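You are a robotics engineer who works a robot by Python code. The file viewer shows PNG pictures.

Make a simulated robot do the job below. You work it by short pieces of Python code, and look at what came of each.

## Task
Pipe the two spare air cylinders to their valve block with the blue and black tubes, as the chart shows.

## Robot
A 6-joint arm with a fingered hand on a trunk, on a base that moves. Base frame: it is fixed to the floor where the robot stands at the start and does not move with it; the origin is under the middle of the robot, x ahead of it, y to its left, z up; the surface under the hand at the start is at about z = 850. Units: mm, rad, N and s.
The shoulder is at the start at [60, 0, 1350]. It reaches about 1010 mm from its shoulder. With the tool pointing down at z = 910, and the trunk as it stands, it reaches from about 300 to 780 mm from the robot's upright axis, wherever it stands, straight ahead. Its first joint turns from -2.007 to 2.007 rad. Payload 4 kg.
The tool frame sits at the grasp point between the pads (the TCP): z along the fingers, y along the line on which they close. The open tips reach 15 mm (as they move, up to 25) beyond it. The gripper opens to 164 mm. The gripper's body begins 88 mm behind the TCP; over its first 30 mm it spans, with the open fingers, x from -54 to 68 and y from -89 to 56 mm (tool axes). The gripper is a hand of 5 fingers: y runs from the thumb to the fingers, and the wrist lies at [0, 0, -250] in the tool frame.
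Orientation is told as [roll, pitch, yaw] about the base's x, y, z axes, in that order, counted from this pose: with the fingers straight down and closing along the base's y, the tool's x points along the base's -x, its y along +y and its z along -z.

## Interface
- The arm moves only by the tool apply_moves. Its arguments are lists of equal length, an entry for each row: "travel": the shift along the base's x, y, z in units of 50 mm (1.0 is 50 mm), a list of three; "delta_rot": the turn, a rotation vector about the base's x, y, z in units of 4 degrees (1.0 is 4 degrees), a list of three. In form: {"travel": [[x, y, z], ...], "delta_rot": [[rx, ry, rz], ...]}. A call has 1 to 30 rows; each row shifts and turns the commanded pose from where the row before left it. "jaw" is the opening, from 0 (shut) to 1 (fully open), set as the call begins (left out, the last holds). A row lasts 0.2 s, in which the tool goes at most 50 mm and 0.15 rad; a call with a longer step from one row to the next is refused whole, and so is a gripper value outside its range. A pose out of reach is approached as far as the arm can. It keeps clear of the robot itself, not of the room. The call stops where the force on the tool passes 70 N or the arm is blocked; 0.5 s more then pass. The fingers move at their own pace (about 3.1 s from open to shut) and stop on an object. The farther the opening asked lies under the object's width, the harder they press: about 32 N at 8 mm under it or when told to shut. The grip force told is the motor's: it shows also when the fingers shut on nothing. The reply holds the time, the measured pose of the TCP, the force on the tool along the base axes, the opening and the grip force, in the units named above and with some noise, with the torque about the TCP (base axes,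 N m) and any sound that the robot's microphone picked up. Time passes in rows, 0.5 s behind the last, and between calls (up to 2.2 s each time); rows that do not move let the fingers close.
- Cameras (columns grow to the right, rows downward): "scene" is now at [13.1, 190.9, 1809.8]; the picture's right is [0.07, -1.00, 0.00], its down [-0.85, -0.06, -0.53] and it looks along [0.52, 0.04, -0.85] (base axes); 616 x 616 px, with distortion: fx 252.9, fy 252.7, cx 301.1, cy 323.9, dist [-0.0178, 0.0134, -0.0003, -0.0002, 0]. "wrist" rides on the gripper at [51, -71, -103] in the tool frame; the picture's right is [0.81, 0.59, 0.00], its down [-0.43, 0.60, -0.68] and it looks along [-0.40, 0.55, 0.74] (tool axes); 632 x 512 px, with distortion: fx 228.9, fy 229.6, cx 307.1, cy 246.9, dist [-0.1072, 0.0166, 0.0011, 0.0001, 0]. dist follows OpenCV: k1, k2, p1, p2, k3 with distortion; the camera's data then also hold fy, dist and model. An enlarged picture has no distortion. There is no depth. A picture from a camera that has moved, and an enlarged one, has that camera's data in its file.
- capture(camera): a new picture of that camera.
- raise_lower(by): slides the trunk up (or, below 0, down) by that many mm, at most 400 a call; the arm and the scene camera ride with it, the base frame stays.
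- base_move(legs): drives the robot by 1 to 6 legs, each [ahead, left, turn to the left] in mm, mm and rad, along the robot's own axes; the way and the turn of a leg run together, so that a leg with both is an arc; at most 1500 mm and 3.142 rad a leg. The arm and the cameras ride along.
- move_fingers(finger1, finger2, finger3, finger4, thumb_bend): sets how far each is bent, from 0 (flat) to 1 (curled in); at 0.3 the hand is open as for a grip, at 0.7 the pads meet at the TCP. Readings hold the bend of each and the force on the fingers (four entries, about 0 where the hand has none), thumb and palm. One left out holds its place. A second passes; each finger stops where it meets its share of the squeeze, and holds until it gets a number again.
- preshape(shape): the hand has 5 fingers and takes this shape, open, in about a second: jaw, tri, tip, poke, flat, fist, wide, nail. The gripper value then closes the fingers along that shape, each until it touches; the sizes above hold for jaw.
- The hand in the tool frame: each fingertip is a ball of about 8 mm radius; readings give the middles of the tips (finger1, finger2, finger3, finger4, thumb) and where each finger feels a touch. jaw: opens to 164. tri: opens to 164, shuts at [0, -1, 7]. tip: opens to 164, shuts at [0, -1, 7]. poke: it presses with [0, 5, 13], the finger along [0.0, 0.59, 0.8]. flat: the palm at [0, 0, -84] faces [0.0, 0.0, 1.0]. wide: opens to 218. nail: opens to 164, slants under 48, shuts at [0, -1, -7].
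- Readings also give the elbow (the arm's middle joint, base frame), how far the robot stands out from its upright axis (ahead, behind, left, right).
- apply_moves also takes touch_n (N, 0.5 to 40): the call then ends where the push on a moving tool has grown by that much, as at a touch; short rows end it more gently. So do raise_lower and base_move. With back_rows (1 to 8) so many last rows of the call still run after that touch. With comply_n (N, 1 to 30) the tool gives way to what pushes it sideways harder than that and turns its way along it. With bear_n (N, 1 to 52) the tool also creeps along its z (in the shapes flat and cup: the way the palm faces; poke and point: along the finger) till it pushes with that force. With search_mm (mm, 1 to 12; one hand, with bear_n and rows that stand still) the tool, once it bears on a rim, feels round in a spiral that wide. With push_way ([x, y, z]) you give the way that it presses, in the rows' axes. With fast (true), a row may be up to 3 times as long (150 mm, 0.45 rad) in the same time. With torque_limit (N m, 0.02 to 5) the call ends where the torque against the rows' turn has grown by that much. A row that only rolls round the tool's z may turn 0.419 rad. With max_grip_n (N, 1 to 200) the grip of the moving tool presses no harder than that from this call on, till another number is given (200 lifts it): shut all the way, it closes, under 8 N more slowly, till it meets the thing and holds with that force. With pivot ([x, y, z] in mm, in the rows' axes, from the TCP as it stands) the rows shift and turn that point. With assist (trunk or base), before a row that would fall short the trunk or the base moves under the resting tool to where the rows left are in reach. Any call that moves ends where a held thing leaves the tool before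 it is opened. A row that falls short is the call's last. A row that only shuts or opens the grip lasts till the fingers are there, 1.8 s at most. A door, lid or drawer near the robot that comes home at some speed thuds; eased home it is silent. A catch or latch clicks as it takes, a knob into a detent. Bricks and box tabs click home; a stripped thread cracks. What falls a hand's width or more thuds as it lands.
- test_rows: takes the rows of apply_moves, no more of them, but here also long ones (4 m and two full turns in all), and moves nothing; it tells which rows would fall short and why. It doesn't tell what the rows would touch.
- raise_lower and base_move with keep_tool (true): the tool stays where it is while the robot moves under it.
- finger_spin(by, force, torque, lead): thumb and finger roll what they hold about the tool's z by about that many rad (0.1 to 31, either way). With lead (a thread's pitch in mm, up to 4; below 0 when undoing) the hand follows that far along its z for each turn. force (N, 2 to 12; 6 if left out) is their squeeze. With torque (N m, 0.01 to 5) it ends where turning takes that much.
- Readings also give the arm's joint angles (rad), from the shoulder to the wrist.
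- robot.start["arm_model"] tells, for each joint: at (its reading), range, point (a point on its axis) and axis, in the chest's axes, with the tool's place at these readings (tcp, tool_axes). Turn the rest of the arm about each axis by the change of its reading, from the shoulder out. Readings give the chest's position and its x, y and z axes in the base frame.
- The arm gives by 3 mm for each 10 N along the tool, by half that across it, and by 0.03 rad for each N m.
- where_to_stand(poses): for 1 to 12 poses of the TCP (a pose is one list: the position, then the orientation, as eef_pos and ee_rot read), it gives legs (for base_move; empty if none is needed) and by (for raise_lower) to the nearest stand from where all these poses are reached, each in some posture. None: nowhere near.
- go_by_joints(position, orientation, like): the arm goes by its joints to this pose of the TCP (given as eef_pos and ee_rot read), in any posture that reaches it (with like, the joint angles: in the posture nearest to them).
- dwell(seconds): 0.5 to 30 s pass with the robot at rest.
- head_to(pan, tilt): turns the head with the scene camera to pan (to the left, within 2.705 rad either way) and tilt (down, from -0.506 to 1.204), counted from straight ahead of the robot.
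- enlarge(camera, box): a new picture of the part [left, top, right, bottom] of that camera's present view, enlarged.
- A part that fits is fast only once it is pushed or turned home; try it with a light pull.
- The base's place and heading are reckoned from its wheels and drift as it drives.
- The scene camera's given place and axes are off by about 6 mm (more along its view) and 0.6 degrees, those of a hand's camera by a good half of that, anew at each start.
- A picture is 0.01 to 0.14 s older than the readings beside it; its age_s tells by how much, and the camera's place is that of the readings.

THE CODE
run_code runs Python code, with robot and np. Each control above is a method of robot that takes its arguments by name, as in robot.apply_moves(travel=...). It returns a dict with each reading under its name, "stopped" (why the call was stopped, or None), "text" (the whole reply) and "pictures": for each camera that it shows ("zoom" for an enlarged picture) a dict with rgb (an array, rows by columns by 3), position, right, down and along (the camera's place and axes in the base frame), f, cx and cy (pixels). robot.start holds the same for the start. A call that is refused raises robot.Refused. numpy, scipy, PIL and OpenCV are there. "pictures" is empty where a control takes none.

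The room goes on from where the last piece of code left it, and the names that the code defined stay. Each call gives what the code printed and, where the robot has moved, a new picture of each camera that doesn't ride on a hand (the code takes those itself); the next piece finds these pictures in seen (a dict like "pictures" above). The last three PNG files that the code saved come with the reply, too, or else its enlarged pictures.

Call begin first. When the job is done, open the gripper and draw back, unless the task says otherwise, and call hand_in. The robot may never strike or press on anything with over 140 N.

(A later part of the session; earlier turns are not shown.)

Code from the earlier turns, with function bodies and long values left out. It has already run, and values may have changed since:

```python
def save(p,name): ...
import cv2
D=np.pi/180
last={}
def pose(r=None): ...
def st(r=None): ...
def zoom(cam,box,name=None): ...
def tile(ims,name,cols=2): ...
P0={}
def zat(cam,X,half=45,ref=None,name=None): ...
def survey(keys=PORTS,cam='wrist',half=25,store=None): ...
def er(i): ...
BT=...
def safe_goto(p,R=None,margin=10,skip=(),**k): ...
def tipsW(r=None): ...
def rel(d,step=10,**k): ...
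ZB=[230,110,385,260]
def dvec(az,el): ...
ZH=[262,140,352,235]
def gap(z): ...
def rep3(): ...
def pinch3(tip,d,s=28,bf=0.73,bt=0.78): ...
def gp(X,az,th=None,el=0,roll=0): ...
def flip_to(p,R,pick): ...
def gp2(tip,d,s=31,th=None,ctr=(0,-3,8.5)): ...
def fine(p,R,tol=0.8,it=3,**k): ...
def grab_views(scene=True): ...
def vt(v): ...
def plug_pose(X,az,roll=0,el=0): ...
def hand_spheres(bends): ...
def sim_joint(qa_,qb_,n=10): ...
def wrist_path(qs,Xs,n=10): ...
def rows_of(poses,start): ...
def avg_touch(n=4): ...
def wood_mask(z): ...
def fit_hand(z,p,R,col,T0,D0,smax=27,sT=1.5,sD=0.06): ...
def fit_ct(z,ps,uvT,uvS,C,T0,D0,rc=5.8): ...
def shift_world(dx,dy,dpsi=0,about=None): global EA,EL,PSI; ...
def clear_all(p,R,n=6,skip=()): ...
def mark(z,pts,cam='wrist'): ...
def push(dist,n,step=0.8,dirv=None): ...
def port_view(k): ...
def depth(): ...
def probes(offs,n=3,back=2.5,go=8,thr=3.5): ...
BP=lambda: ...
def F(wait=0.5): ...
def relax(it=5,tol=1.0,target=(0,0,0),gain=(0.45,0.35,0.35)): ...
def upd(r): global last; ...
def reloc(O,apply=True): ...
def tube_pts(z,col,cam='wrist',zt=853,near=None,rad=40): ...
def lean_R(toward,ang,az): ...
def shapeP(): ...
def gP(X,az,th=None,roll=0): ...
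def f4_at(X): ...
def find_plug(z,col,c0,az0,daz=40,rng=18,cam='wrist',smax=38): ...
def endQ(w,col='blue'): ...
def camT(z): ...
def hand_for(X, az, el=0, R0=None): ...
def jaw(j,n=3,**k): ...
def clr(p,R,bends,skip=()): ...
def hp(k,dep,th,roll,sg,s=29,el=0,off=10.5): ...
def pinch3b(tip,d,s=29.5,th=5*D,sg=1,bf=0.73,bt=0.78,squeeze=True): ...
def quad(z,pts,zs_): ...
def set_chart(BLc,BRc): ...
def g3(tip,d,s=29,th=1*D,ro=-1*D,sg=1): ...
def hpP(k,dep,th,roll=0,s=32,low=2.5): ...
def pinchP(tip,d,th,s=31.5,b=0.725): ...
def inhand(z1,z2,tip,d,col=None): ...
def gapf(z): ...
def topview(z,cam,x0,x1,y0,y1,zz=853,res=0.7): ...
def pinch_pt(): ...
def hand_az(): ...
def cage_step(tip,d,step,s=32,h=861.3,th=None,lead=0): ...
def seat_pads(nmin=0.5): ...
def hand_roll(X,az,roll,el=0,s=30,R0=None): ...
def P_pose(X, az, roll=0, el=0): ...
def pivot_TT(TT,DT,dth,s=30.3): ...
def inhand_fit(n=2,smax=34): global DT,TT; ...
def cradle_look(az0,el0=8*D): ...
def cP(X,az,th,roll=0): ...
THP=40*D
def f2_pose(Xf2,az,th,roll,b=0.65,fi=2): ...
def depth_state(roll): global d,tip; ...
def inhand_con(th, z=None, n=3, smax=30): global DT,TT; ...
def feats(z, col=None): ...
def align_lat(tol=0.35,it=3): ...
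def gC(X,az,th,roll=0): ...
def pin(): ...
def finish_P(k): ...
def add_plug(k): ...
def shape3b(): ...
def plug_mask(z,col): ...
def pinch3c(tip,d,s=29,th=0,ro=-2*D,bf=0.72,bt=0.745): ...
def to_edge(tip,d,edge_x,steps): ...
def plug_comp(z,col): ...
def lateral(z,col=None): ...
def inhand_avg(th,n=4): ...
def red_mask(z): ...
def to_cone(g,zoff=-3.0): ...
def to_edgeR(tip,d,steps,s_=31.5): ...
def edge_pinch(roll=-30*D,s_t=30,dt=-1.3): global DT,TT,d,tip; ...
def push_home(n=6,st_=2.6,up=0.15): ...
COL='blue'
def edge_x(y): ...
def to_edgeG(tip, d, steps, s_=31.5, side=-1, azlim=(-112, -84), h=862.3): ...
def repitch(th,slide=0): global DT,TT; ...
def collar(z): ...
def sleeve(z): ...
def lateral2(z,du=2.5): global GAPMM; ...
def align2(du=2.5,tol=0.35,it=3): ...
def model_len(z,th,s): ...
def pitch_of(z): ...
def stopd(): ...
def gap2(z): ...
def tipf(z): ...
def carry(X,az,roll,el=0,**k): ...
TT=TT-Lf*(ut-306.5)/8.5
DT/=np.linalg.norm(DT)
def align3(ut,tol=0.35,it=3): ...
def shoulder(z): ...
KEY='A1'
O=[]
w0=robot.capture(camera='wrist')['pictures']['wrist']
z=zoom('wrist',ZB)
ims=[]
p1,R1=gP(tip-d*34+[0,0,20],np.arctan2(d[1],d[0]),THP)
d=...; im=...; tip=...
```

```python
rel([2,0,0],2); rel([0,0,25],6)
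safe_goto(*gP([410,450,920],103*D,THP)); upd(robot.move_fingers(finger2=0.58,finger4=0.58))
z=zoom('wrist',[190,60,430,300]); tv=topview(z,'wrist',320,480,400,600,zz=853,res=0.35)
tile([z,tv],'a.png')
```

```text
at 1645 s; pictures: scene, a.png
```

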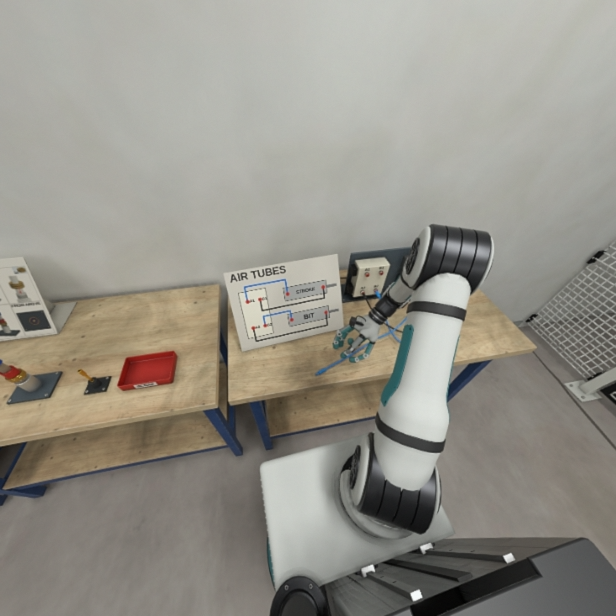

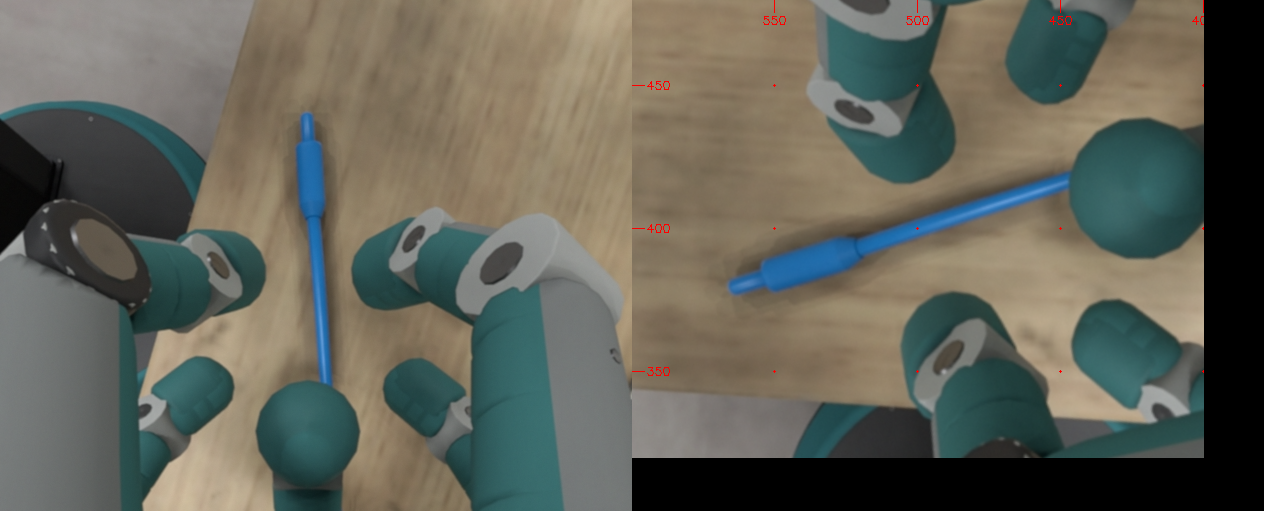

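```python
def edge_x(y): return 333.4+0.067*(y-450)
upd(robot.move_fingers(finger2=0.65,finger4=0.65))
p1,R1=gP([422,430,872],98*D,THP); fine(p1,R1,it=2)
r=rel([0,0,-14],0.8,touch_n=1.5); print(r['stopped'],tipsW()[[1,3]],last['finger forces'])
rel([0,0,1.1],1.1); print(tipsW()[[1,3]],last['finger forces'])
ims=[]; tip=np.array([378.5,565,856.]); d=dvec(107*D,0)
for i in range(5):
    r=rel([-13,-1,0],2.5,touch_n=4); z=zoom('wrist',[200,10,420,230]); 
    tip,d,im=find_plug(z,COL,tip-d*27+[-8,-2,0],np.arctan2(d[1],d[0]),daz=15,rng=13.5,smax=45); ims.append(cv2.resize(im[0],None,fx=0.6,fy=0.6))
    Xa=tip-d*33; print(r['stopped'],tipsW()[1],last['finger forces'],'from edge %.1f'%(Xa[0]-edge_x(Xa[1])))
    if Xa[0]-edge_x(Xa[1])<16 or r['stopped']: break
tile(ims,'a.png',3)
```

```text
stopped in row 16: the force on the tool changed by as much as was asked; the commanded pose now lies on the row's line, as far along as the tool got [[439.8 427.5 860. ]
 [406.5 423.1 859.4]] [0.1, 0.2, 0.1, 0.1, 0.0, 0.0]
[[439.6 428.5 860.5]
 [406.3 424.1 859.9]] [0.1, 0.1, 0.0, 0.1, 0.0, 0.0]
search score 0.89 plug tip [388.4 564.6 856. ] az 100.0 el -0.0 med res 0.15 n 63
None [428.4 427.  860.8] [0.0, 0.0, 0.0, 0.1, 0.0, 0.1] from edge 55.2
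search score 0.57 plug tip [388.5 564.5 856. ] az 99.7 el -0.0 med res 0.14 n 63
None [415.3 426.4 861. ] [0.0, 0.1, 0.1, 0.0, 0.1, 0.1] from edge 55.2
search score 0.61 plug tip [372.9 563.  856. ] az 97.8 el -0.0 med res 0.16 n 63
None [400.2 424.4 862.1] [0.0, 0.0, 0.0, 0.0, 0.0, 0.1] from edge 38.6
search score 0.54 plug tip [353.8 562.1 856. ] az 97.2 el -0.0 med res 0.13 n 63
None [387.3 424.  861.4] [0.0, 0.0, 0.0, 0.0, 0.0, 0.0] from edge 19.2
search score 0.54 plug tip [342.1 558.8 856. ] az 95.6 el -0.0 med res 0.17 n 63
None [373.7 423.8 860. ] [0.0, 0.0, 0.0, 0.1, 0.0, 0.0] from edge 6.9
at 1664 s; pictures: scene, a.png
```

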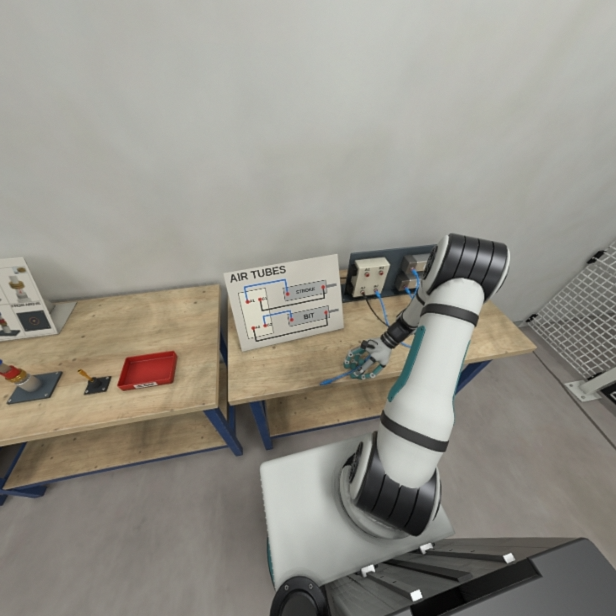

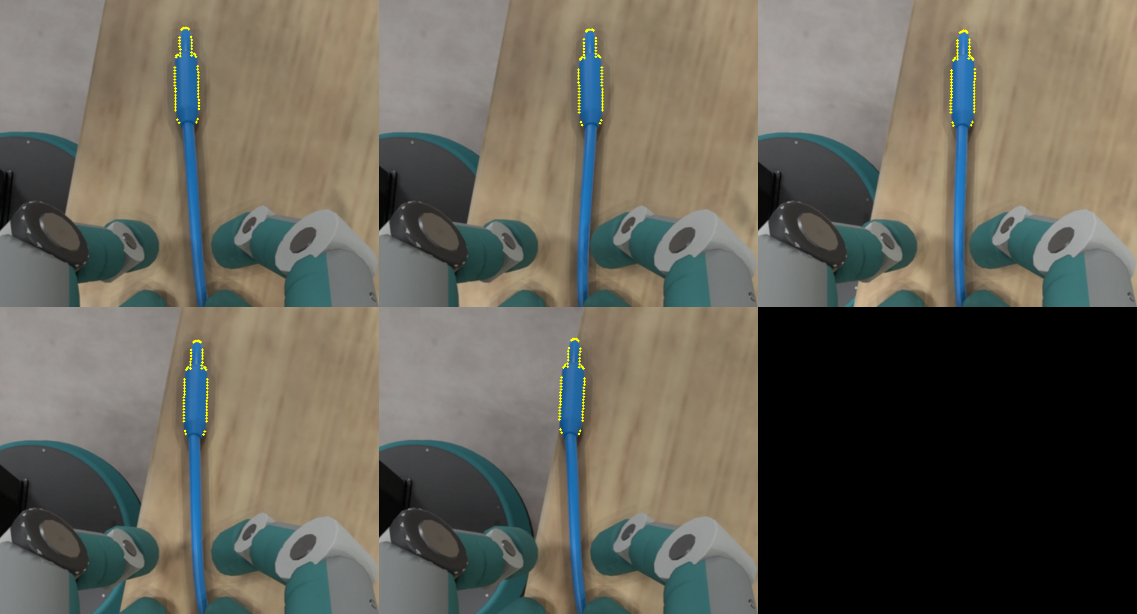

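```python
rel([7,0,0],2); rel([0,0,20],5)
fine(*gP([350,526,885],97*D,THP,-8*D),it=1); 
z=zoom('wrist',ZB); tip,d,im=find_plug(z,COL,[350,532,856],96*D,daz=15,rng=15)
Xa=tip-d*33; print(Xa,'from edge',Xa[0]-edge_x(Xa[1]))
tile(im,'a.png',1)
```

```text
search score 0.70 plug tip [336.4 548.4 856. ] az 99.8 el -0.0 med res 0.08 n 33
[342.  515.9 856. ] from edge 4.172350816755454
at 1669 s; pictures: scene, a.png
```

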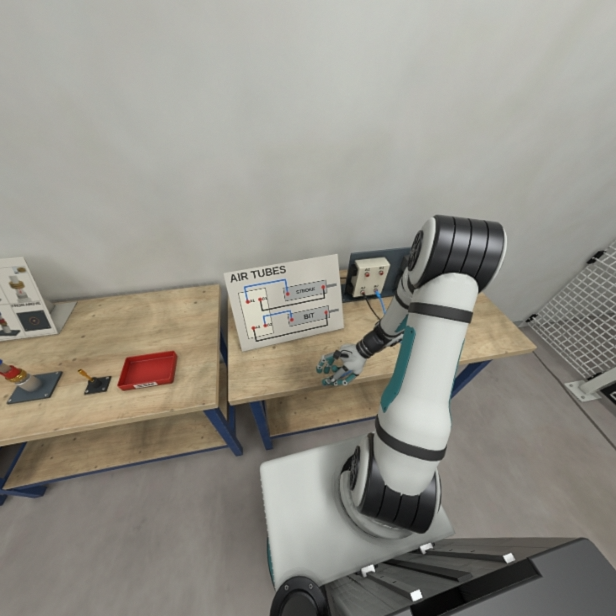

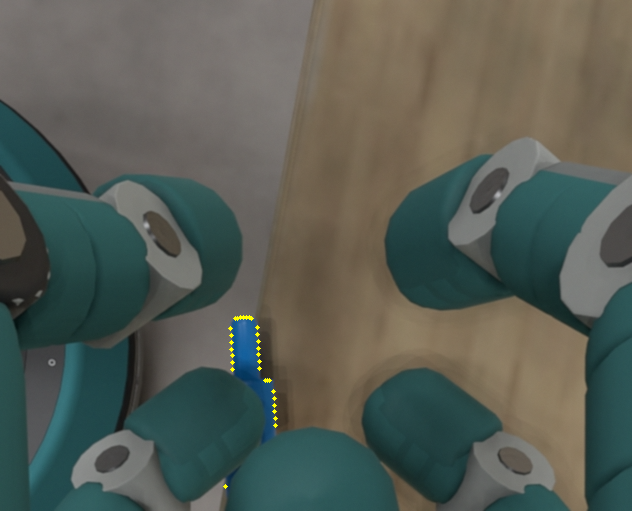

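```python
fine(*gP([336,514,882],100*D,THP,-18*D),it=1); 
z=zoom('wrist',ZB); tip,d,im=find_plug(z,COL,tip-d*27,100*D,daz=15,rng=12)
Xa=tip-d*33; print(Xa,'from edge',Xa[0]-edge_x(Xa[1]))
s=robot.capture(camera='scene')['pictures']['scene']; zs=zat('scene',Xa,22,s)
tile(im+[zs],'a.png')
```

```text
search score 0.28 plug tip [334.5 548.4 856. ] az 99.8 el 0.0 med res 0.06 n 58
[340.2 515.9 856. ] from edge 2.3751246116111133
at 1670 s; pictures: scene, a.png
```

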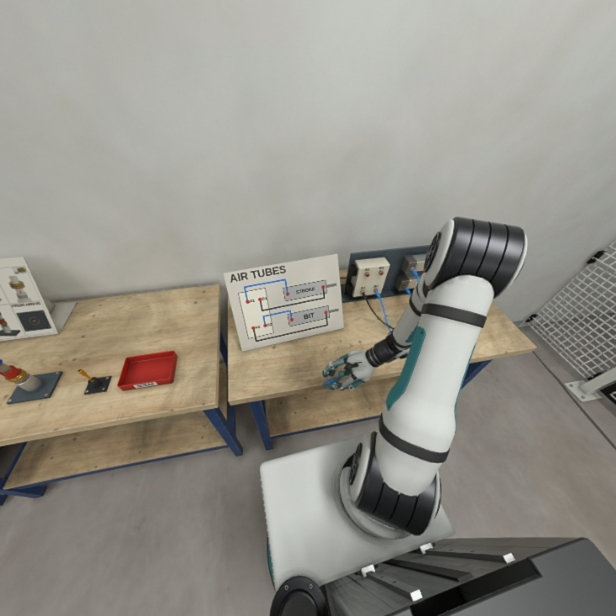

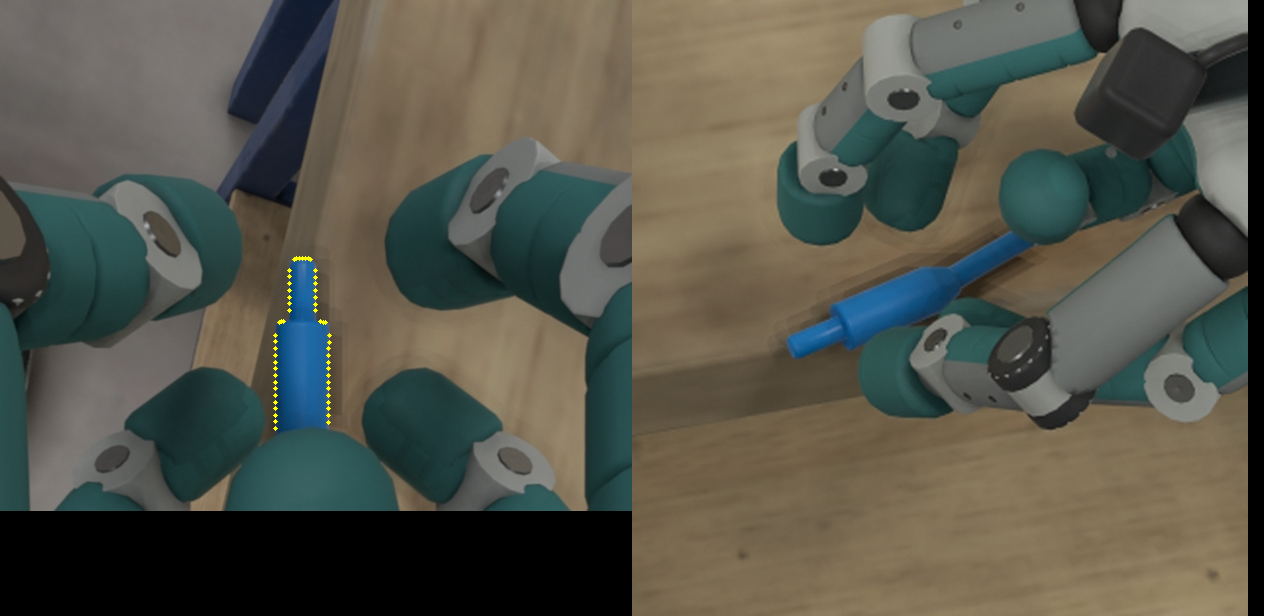

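```python
tip,d,ims0=to_edgeG(tip,d,[(5.5,30)],s_=35,side=1,azlim=(85,112))
ims=edge_pinch(-30*D,s_t=34.5,dt=-1.0)
if len(ims)>1:
    th,s_=pitch_of(ims[-1]); print(th,s_,feats(ims[-1])); ims.append(inhand_con(th*D,ims[-1]))
tile(ims0+ims,'a.png',3)
```

```text
search score 0.14 plug tip [334.3 547.2 856. ] az 99.7 el 0.0 med res 0.11 n 56
   from edge 1.7 pads [355.4 515.8 863.4] [326.  510.2 844.9] [0.1, 0.0, 0.0, 0.0, 0.0, 0.0]
plug tip [334.3 547.  856. ] az 99.9 el 0.0 med res 0.12 n 50
   s 34.6 depth -1.1 side -0.8 pads [353.6897879439954, 515.205872462838, 862.9253620784272] [0.57, 0.66, 1.0, 0.67, 0.57]
 tcp z 861.7 F [0.0, -0.07, 0.0] bend [0.57, 0.67, 1.0, 0.7, 0.57] ff [0.1, 8.4, 0.1, 8.6, 0.0, 0.1] P [350.2 517.2 862.9] [330.  515.  853.8] d 22.2 [None, array([345.9, 516.5, 860.1]), None, array([335. , 516.2, 856.4]), None]
76.8
 tcp z 873.7 F None bend [0.57, 0.67, 1.0, 0.7, 0.57] ff [0.0, 8.3, 0.0, 8.4, 0.0, 0.1] P [342.2 515.8 874. ] [322.1 513.6 865.8] d 21.8 [None, array([338.3, 514.9, 871.9]), None, array([326.6, 513.8, 868.2]), None]
76.8
39.062240777049325 34.704648328992164 [174.9 297.7 328.  330.5 101.5]
in hand: s 34.8 side 0.3 yaw 1.5 mid [0.9 2.7 5.9] res 0.83 px
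at 1676 s; pictures: scene, a.png
```

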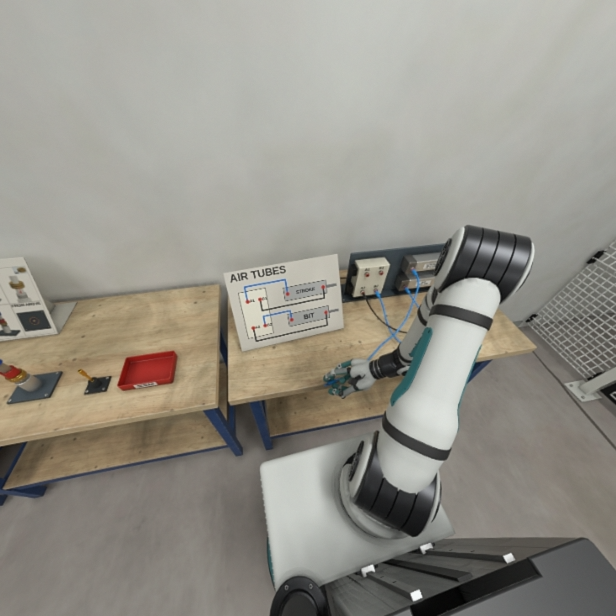

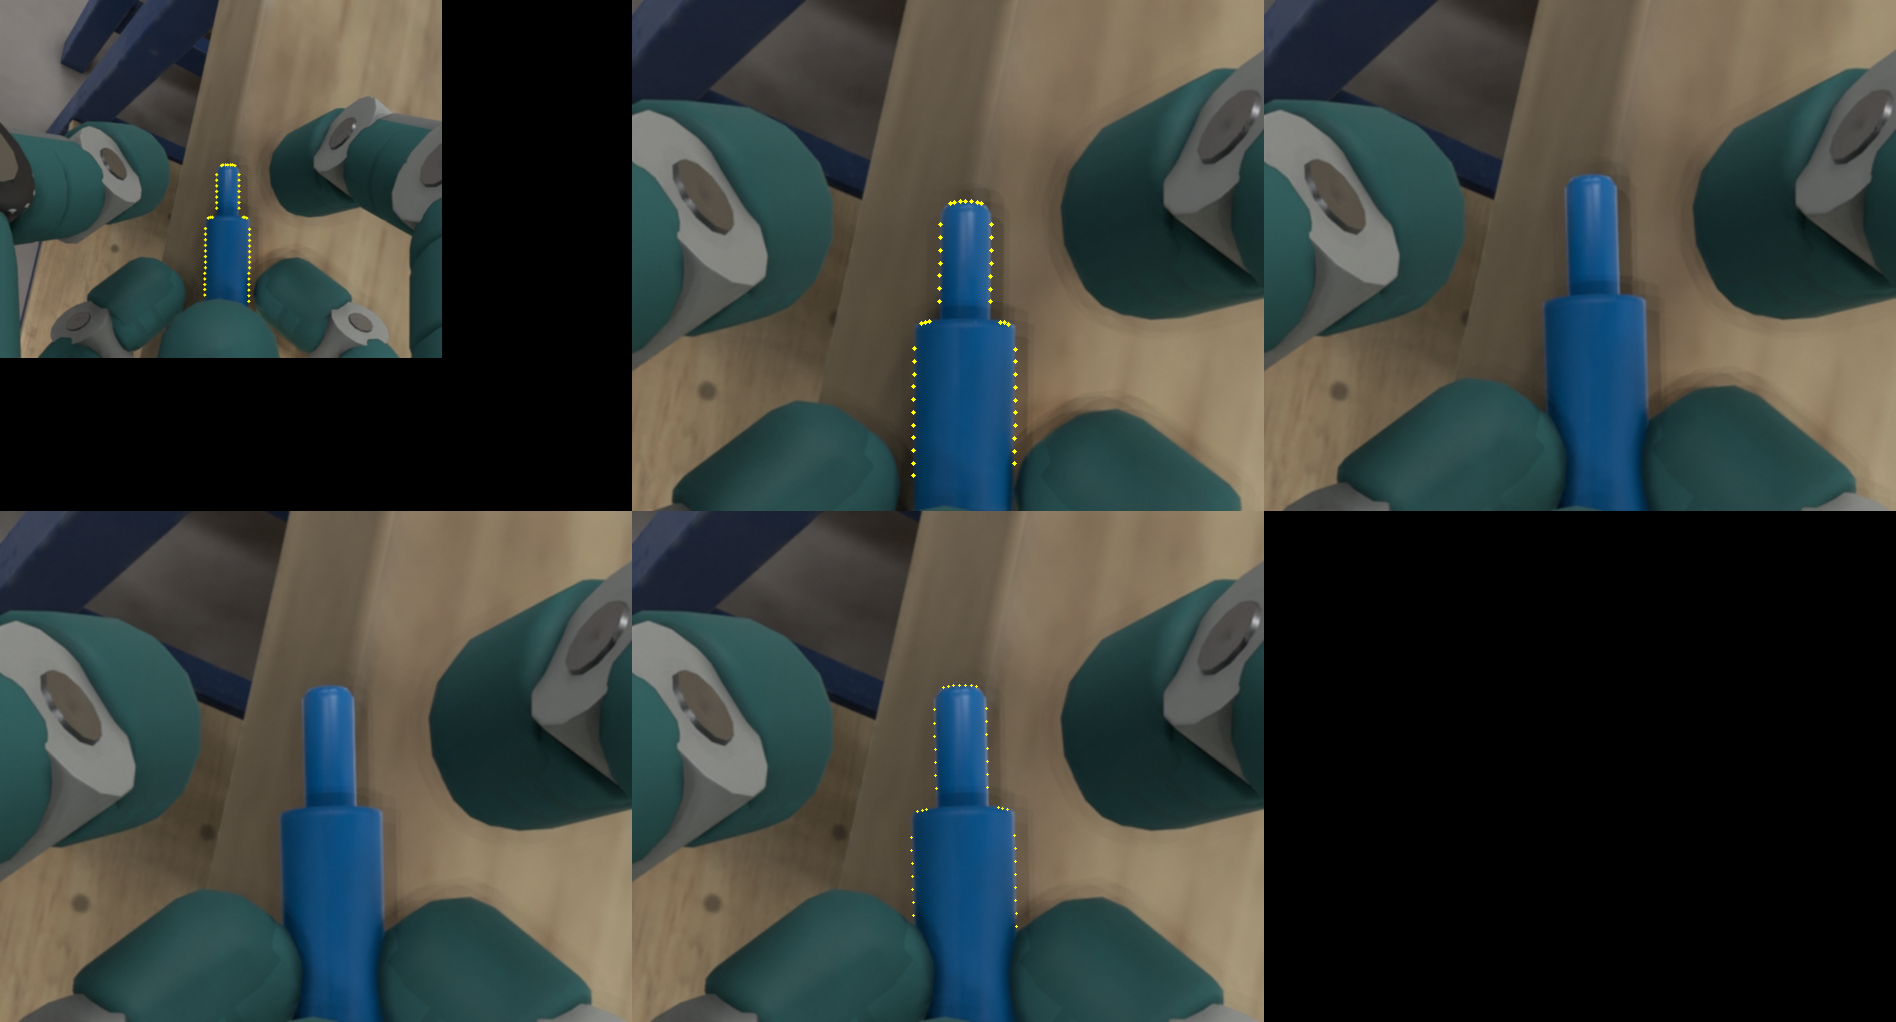

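```python
def stop_bends(dist=13.0):
    out=[]
    for i in (1,5):
        bs=np.arange(0.6,0.72,0.001); r_=np.interp(bs,BT[:,0],BT[:,1])+1.1; P=er(i)[None]*r_[:,None]+[0,0,6.6]; e=P-TT; dd=np.linalg.norm(e-np.outer(e@DT,DT),axis=1)
        out.append(float(bs[np.argmax(dd<dist)]) if (dd<dist).any() else float(bs[dd.argmin()]))
    return out
b1,b5=stop_bends(13.2); print(b1,b5)
upd(robot.move_fingers(finger1=b1-0.025,thumb_bend=b5-0.025)); z0=zoom('wrist',ZH); print(last['finger forces'],stopd(),gap2(z0),tipf(z0))
upd(robot.move_fingers(finger1=b1,thumb_bend=b5)); z=zoom('wrist',ZH); print(last['finger forces'],stopd(),gap2(z),tipf(z),last['fingertips'])
tile([z0,z],'a.png')
```

```text
0.657 0.672
[0.1, 8.3, 0.0, 8.3, 0.0, 0.0] [(15.3, 18.8), (17.8, 18.8)] 77.0 [175.  328.5  49.9]
[0.0, 9.1, 0.0, 10.0, 0.1, 0.0] [(14.3, 21.4), (13.4, 22.4)] 76.0 [179.  324.8  49.8] [[18.4, -5.9, 6.4], [8.7, 9.8, 6.9], [12.0, -17.0, -47.4], [-8.6, -3.8, 5.4], [0.0, -15.7, 7.4]]
at 1678 s; pictures: scene, a.png
```

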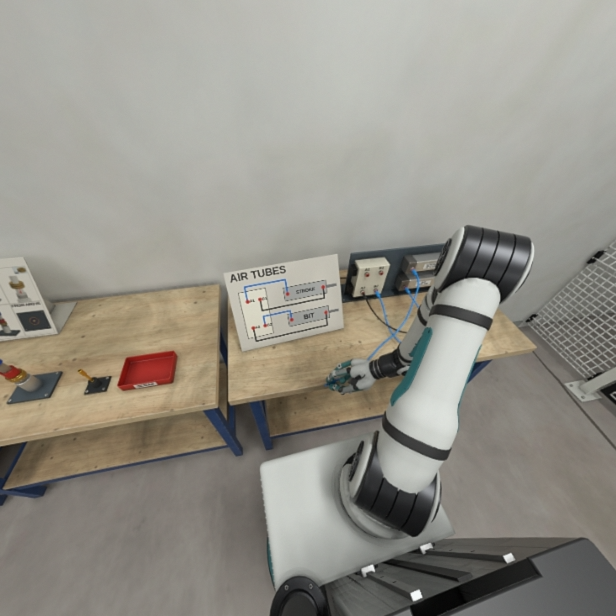

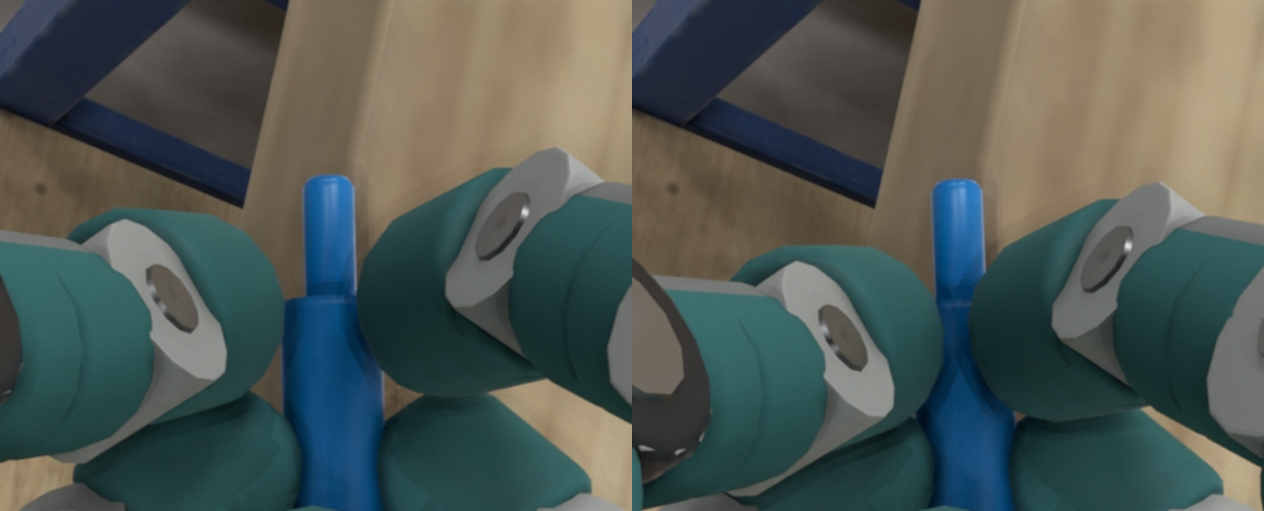

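```python
z=zoom('wrist',ZH); g0=gap2(z); t0=tipf(z); sh0=shoulder(z); print(g0,t0,sh0)
TT=TT-DT*0.5; ims=[]
ok=carry([390,505,905],68*D,-15*D,margin=5,skip=('table',)) and G2>g0-5
ok=ok and carry([480,385,965],28*D,-4*D,margin=8) and G2>g0-5
ok=ok and carry(P0['A1']-EA*25-EL*10,PSI,0,margin=5)
z=zoom('wrist',ZH); print(gap2(z),tipf(z),shoulder(z))
tile(ims+[z],'a.png',2)
```

```text
76.0 [179.  324.8  49.7] 344
gap 75.0 tip [178.  324.2  50. ] ff [0.0, 8.9, 0.0, 9.8, 0.0, 0.1] q [ 0.7  0.5  0.   2.4  1.3  0.8 -0.6] t 1679.7
gap 75.0 tip [177.  324.7  50. ] ff [0.0, 8.9, 0.1, 9.9, 0.0, 0.0] q [0.7 0.4 0.  2.2 1.3 0.6 0.2] t 1681.8
gap 73.0 tip [177.  327.3  50.7] ff [0.1, 8.8, 0.0, 9.9, 0.1, 0.0] q [0.6 0.6 0.  1.8 1.  0.4 1.2] t 1684.4
73.0 [177.  327.5  50.8] 344
at 1685 s; pictures: scene, a.png
```

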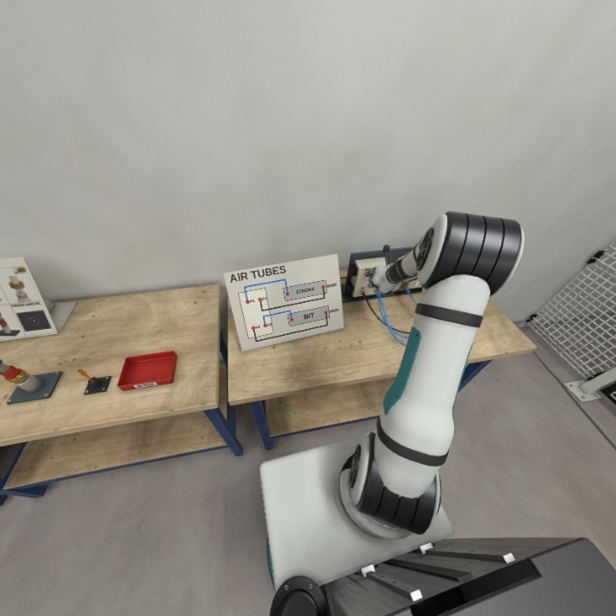

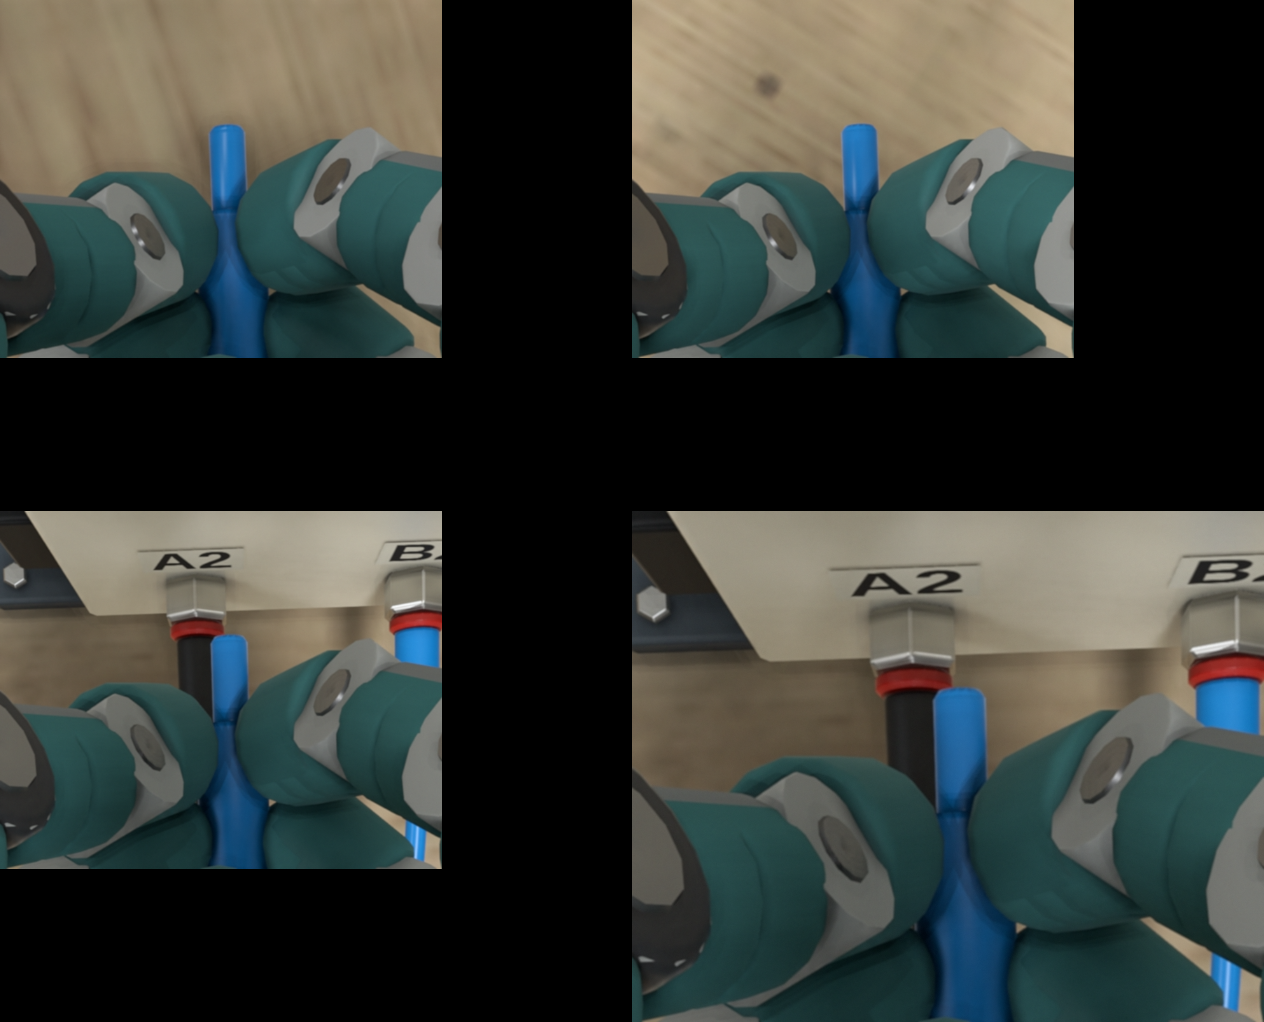

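```python
MID=None; repitch(34.5*D,0.2); ut=327.5; ims=[]
p1,R1=P_pose(P0[KEY]-EA*3.5+[0,0,0.0],PSI); print(clr(p1,R1,last['bend'])); fine(p1,R1,tol=0.9,it=2)
z=align3(ut); ims.append(z); p,R=pose(); print(BP()@(p+R@TT-P0[KEY]),tipf(z))
uc,vc,wc=collar(z); g=(177-vc)/8.4-2.9; print('gap',g)
rel(EA*max(g-2.0,0),2); z=align3(ut); ims.append(z)
r=push(9,2.5,0.7); z2=zoom('wrist',ZH); print(collar(z2),gap2(z2),last['finger forces'],pin())
tile(ims+[z2],'a.png')
```

```text
s 34.5
(16.1, 'fitA1', 'f1.2')
  collar 324.7142857142857 113.0 129 right by -0.33 gap 72.6 [0.3, 8.8, 0.0, 9.7, 0.0, 0.0]
[-4.8 -0.5 -0.9] [176.  328.6  50.1]
gap 4.719047619047618
  collar 321.39473684210526 137.0 129 right by -0.73 gap 72.0 [0.1, 8.7, 0.0, 9.7, 0.1, 0.0]
  collar 321.725 137.5 129 right by -0.69 gap 72.2 [0.1, 8.7, 0.0, 9.7, 0.0, 0.0]
  collar 330.79411764705884 141.0 130 right by 0.39 gap 72.2 [0.2, 8.7, 0.0, 9.5, 0.0, 0.0]
push: tip [-1.   1.9 -0.8] F [-1.4  0.4 -0.3] ff [0.2, 9.3, 0.0, 9.8, 0.1, 0.1] stopped in row 7: the force on the tool  []
(np.float64(333.53125), np.float64(161.5), np.int64(129)) 71.8 [0.2, 9.3, 0.0, 9.8, 0.1, 0.1] [-35.9   1.4  -1.9]
at 1691 s; pictures: scene, a.png
```

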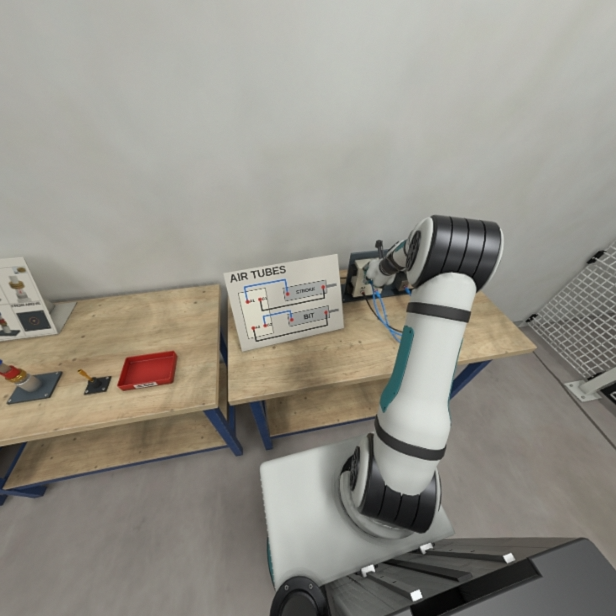

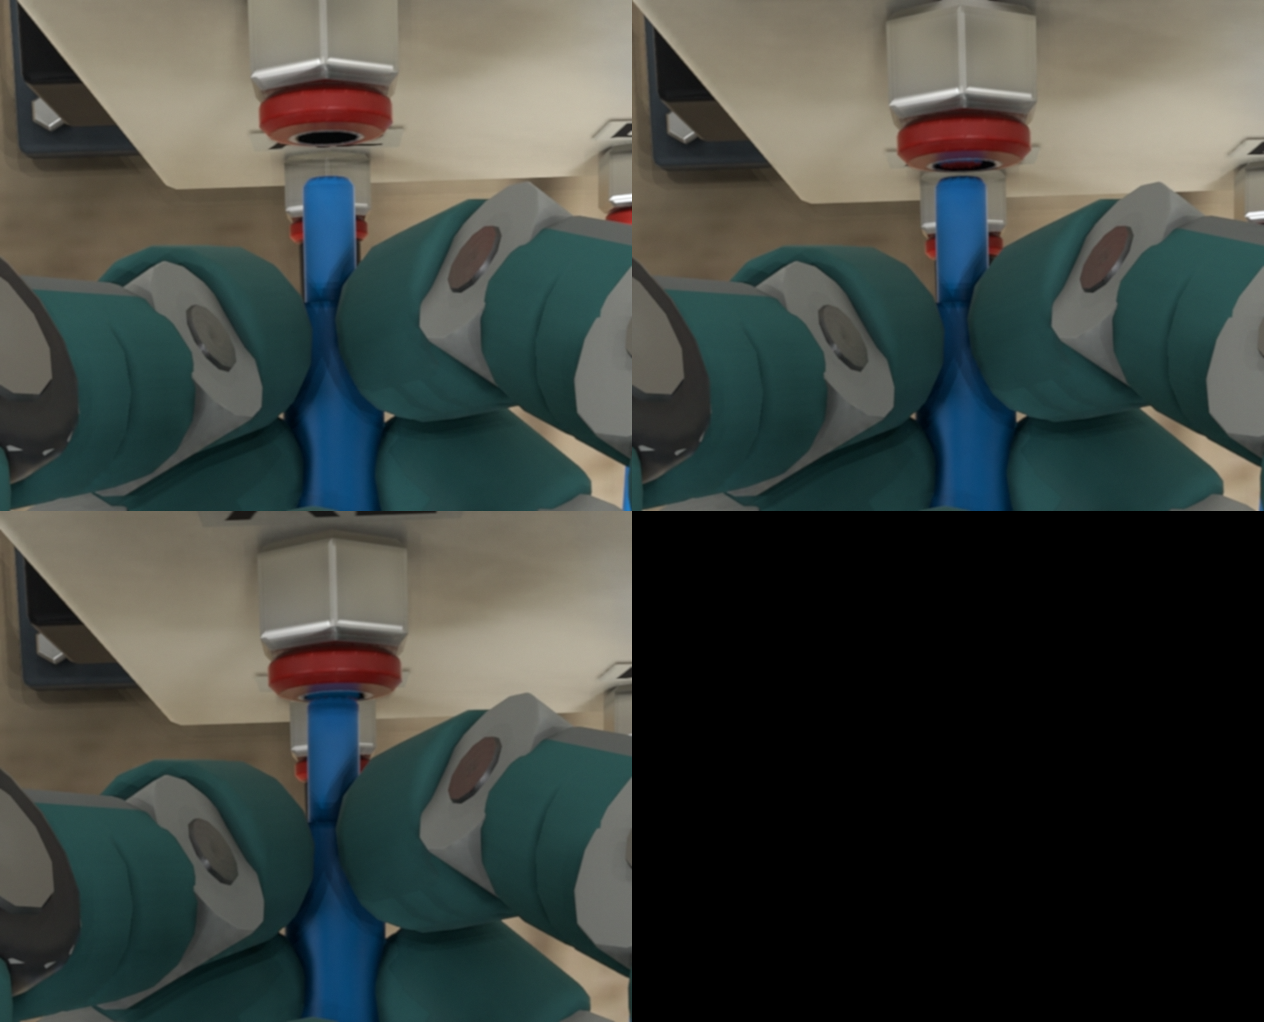

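```python
a=np.asarray(z2['rgb'])[130:230,260:400]; b=np.asarray(ims[1]['rgb'])[110:210,260:400]
z3=zoom('wrist',[296,163,322,185])
tile([cv2.resize(a,None,fx=4.4,fy=4.4,interpolation=cv2.INTER_CUBIC),cv2.resize(b,None,fx=4.4,fy=4.4,interpolation=cv2.INTER_CUBIC),z3],'a.png')
```

```text
at 1691 s; pictures: a.png
```

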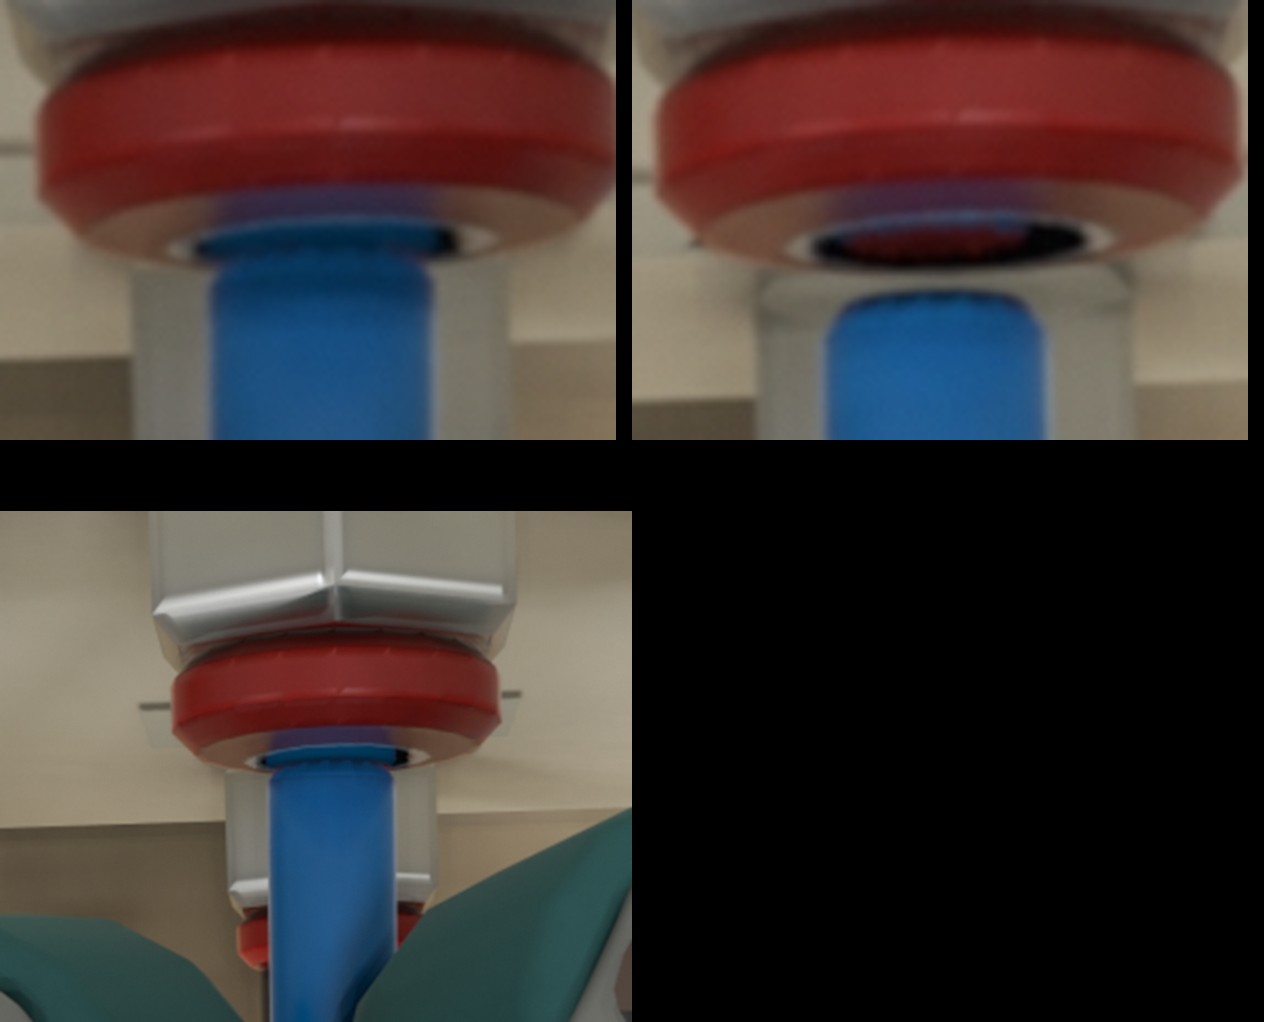

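```python
rel(-EA*2.8,1.4); rel([0,0,2.4],1.2); z=align3(329.0,it=2); p,R=pose(); print(BP()@(p+R@TT-P0[KEY]),tipf(z))
r=push(9,2.5,0.7); z2=zoom('wrist',ZH); print(collar(z2),gap2(z2),last['finger forces'],pin())
tile([z,z2,zoom('wrist',[296,163,322,185])],'a.png')
```

```text
collar 331.8611111111111 138.5 128 right by 0.34 gap 71.8 [0.2, 8.6, 0.0, 9.3, 0.0, 0.0]
[-2.   0.9  3.1] [180.  330.3  50.3]
push: tip [3.7 1.1 2.5] F [-1.1 -0.5  0.3] ff [0.2, 9.1, 0.1, 9.5, 0.1, 0.0] stopped in row 11: the force on the tool []
(np.float64(337.8125), np.float64(193.5), np.int64(124)) 70.9 [0.2, 9.1, 0.1, 9.5, 0.1, 0.0] [-31.4   0.7   1.2]
at 1695 s; pictures: scene, a.png
```

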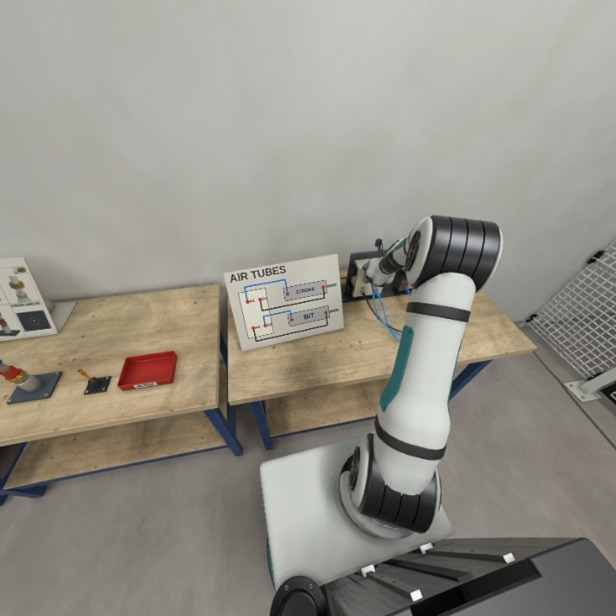

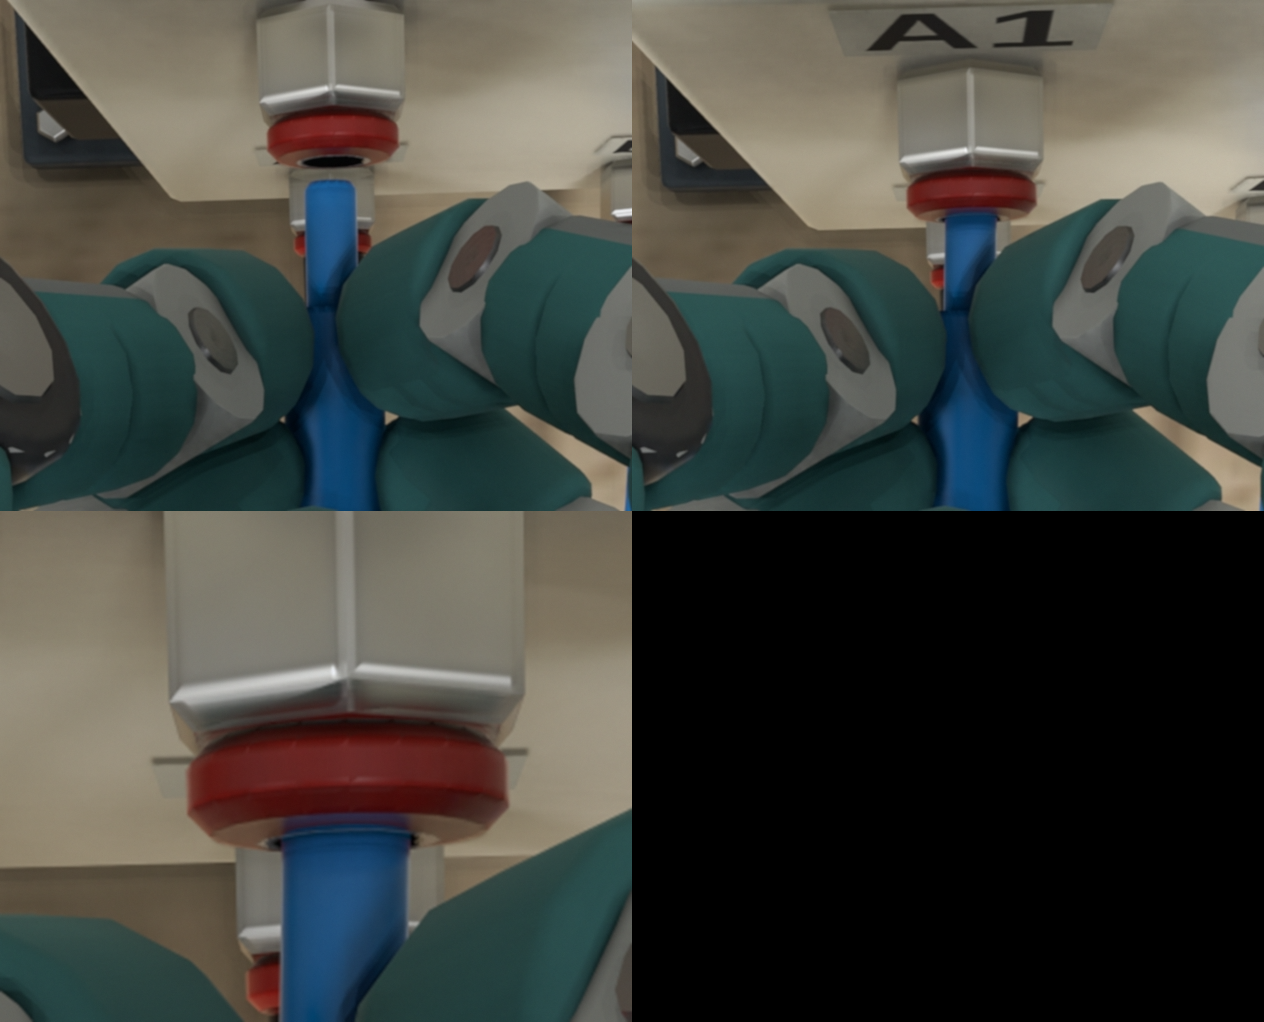

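```python
ims=[]
for i in range(3):
    r=push(3.2,6,0.6,dirv=EA+np.array([0,0,0.15])); z2=zoom('wrist',ZH); f=F(); print(f,'gap',gap2(z2),pin(),collar(z2)); ims.append(z2)
    if f[0]<-7.5 or collar(z2)[1]>248: break
tile(ims,'a.png')
```

```text
push: tip [5.1 2.5 2. ] F [-4.5 -1.  -0.5] ff [0.5, 9.8, 0.0, 9.9, 0.0, 0.0]  []
[-4.5 -0.1  0.2] gap 69.8 [-30.6   2.3  -0. ] (np.float64(343.64285714285717), np.float64(207.42857142857142), np.int64(124))
push: tip [6.1 1.4 2.9] F [-6.6  0.2  0.8] ff [0.1, 10.1, 0.1, 10.1, 0.0, 0.0]  []
[-6.7  0.4  0.2] gap 69.0 [-30.    1.3  -0.4] (np.float64(342.42857142857144), np.float64(223.5), np.int64(121))
push: tip [9.5 2.9 2.7] F [-7.  -0.3 -0.3] ff [0.2, 10.5, 0.0, 9.4, 0.1, 0.0]  []
[-6.9 -0.9  0.2] gap 69.2 [-26.6   1.8   0.2] (np.float64(328.3), np.float64(243.5), np.int64(76))
at 1701 s; pictures: scene, a.png
```

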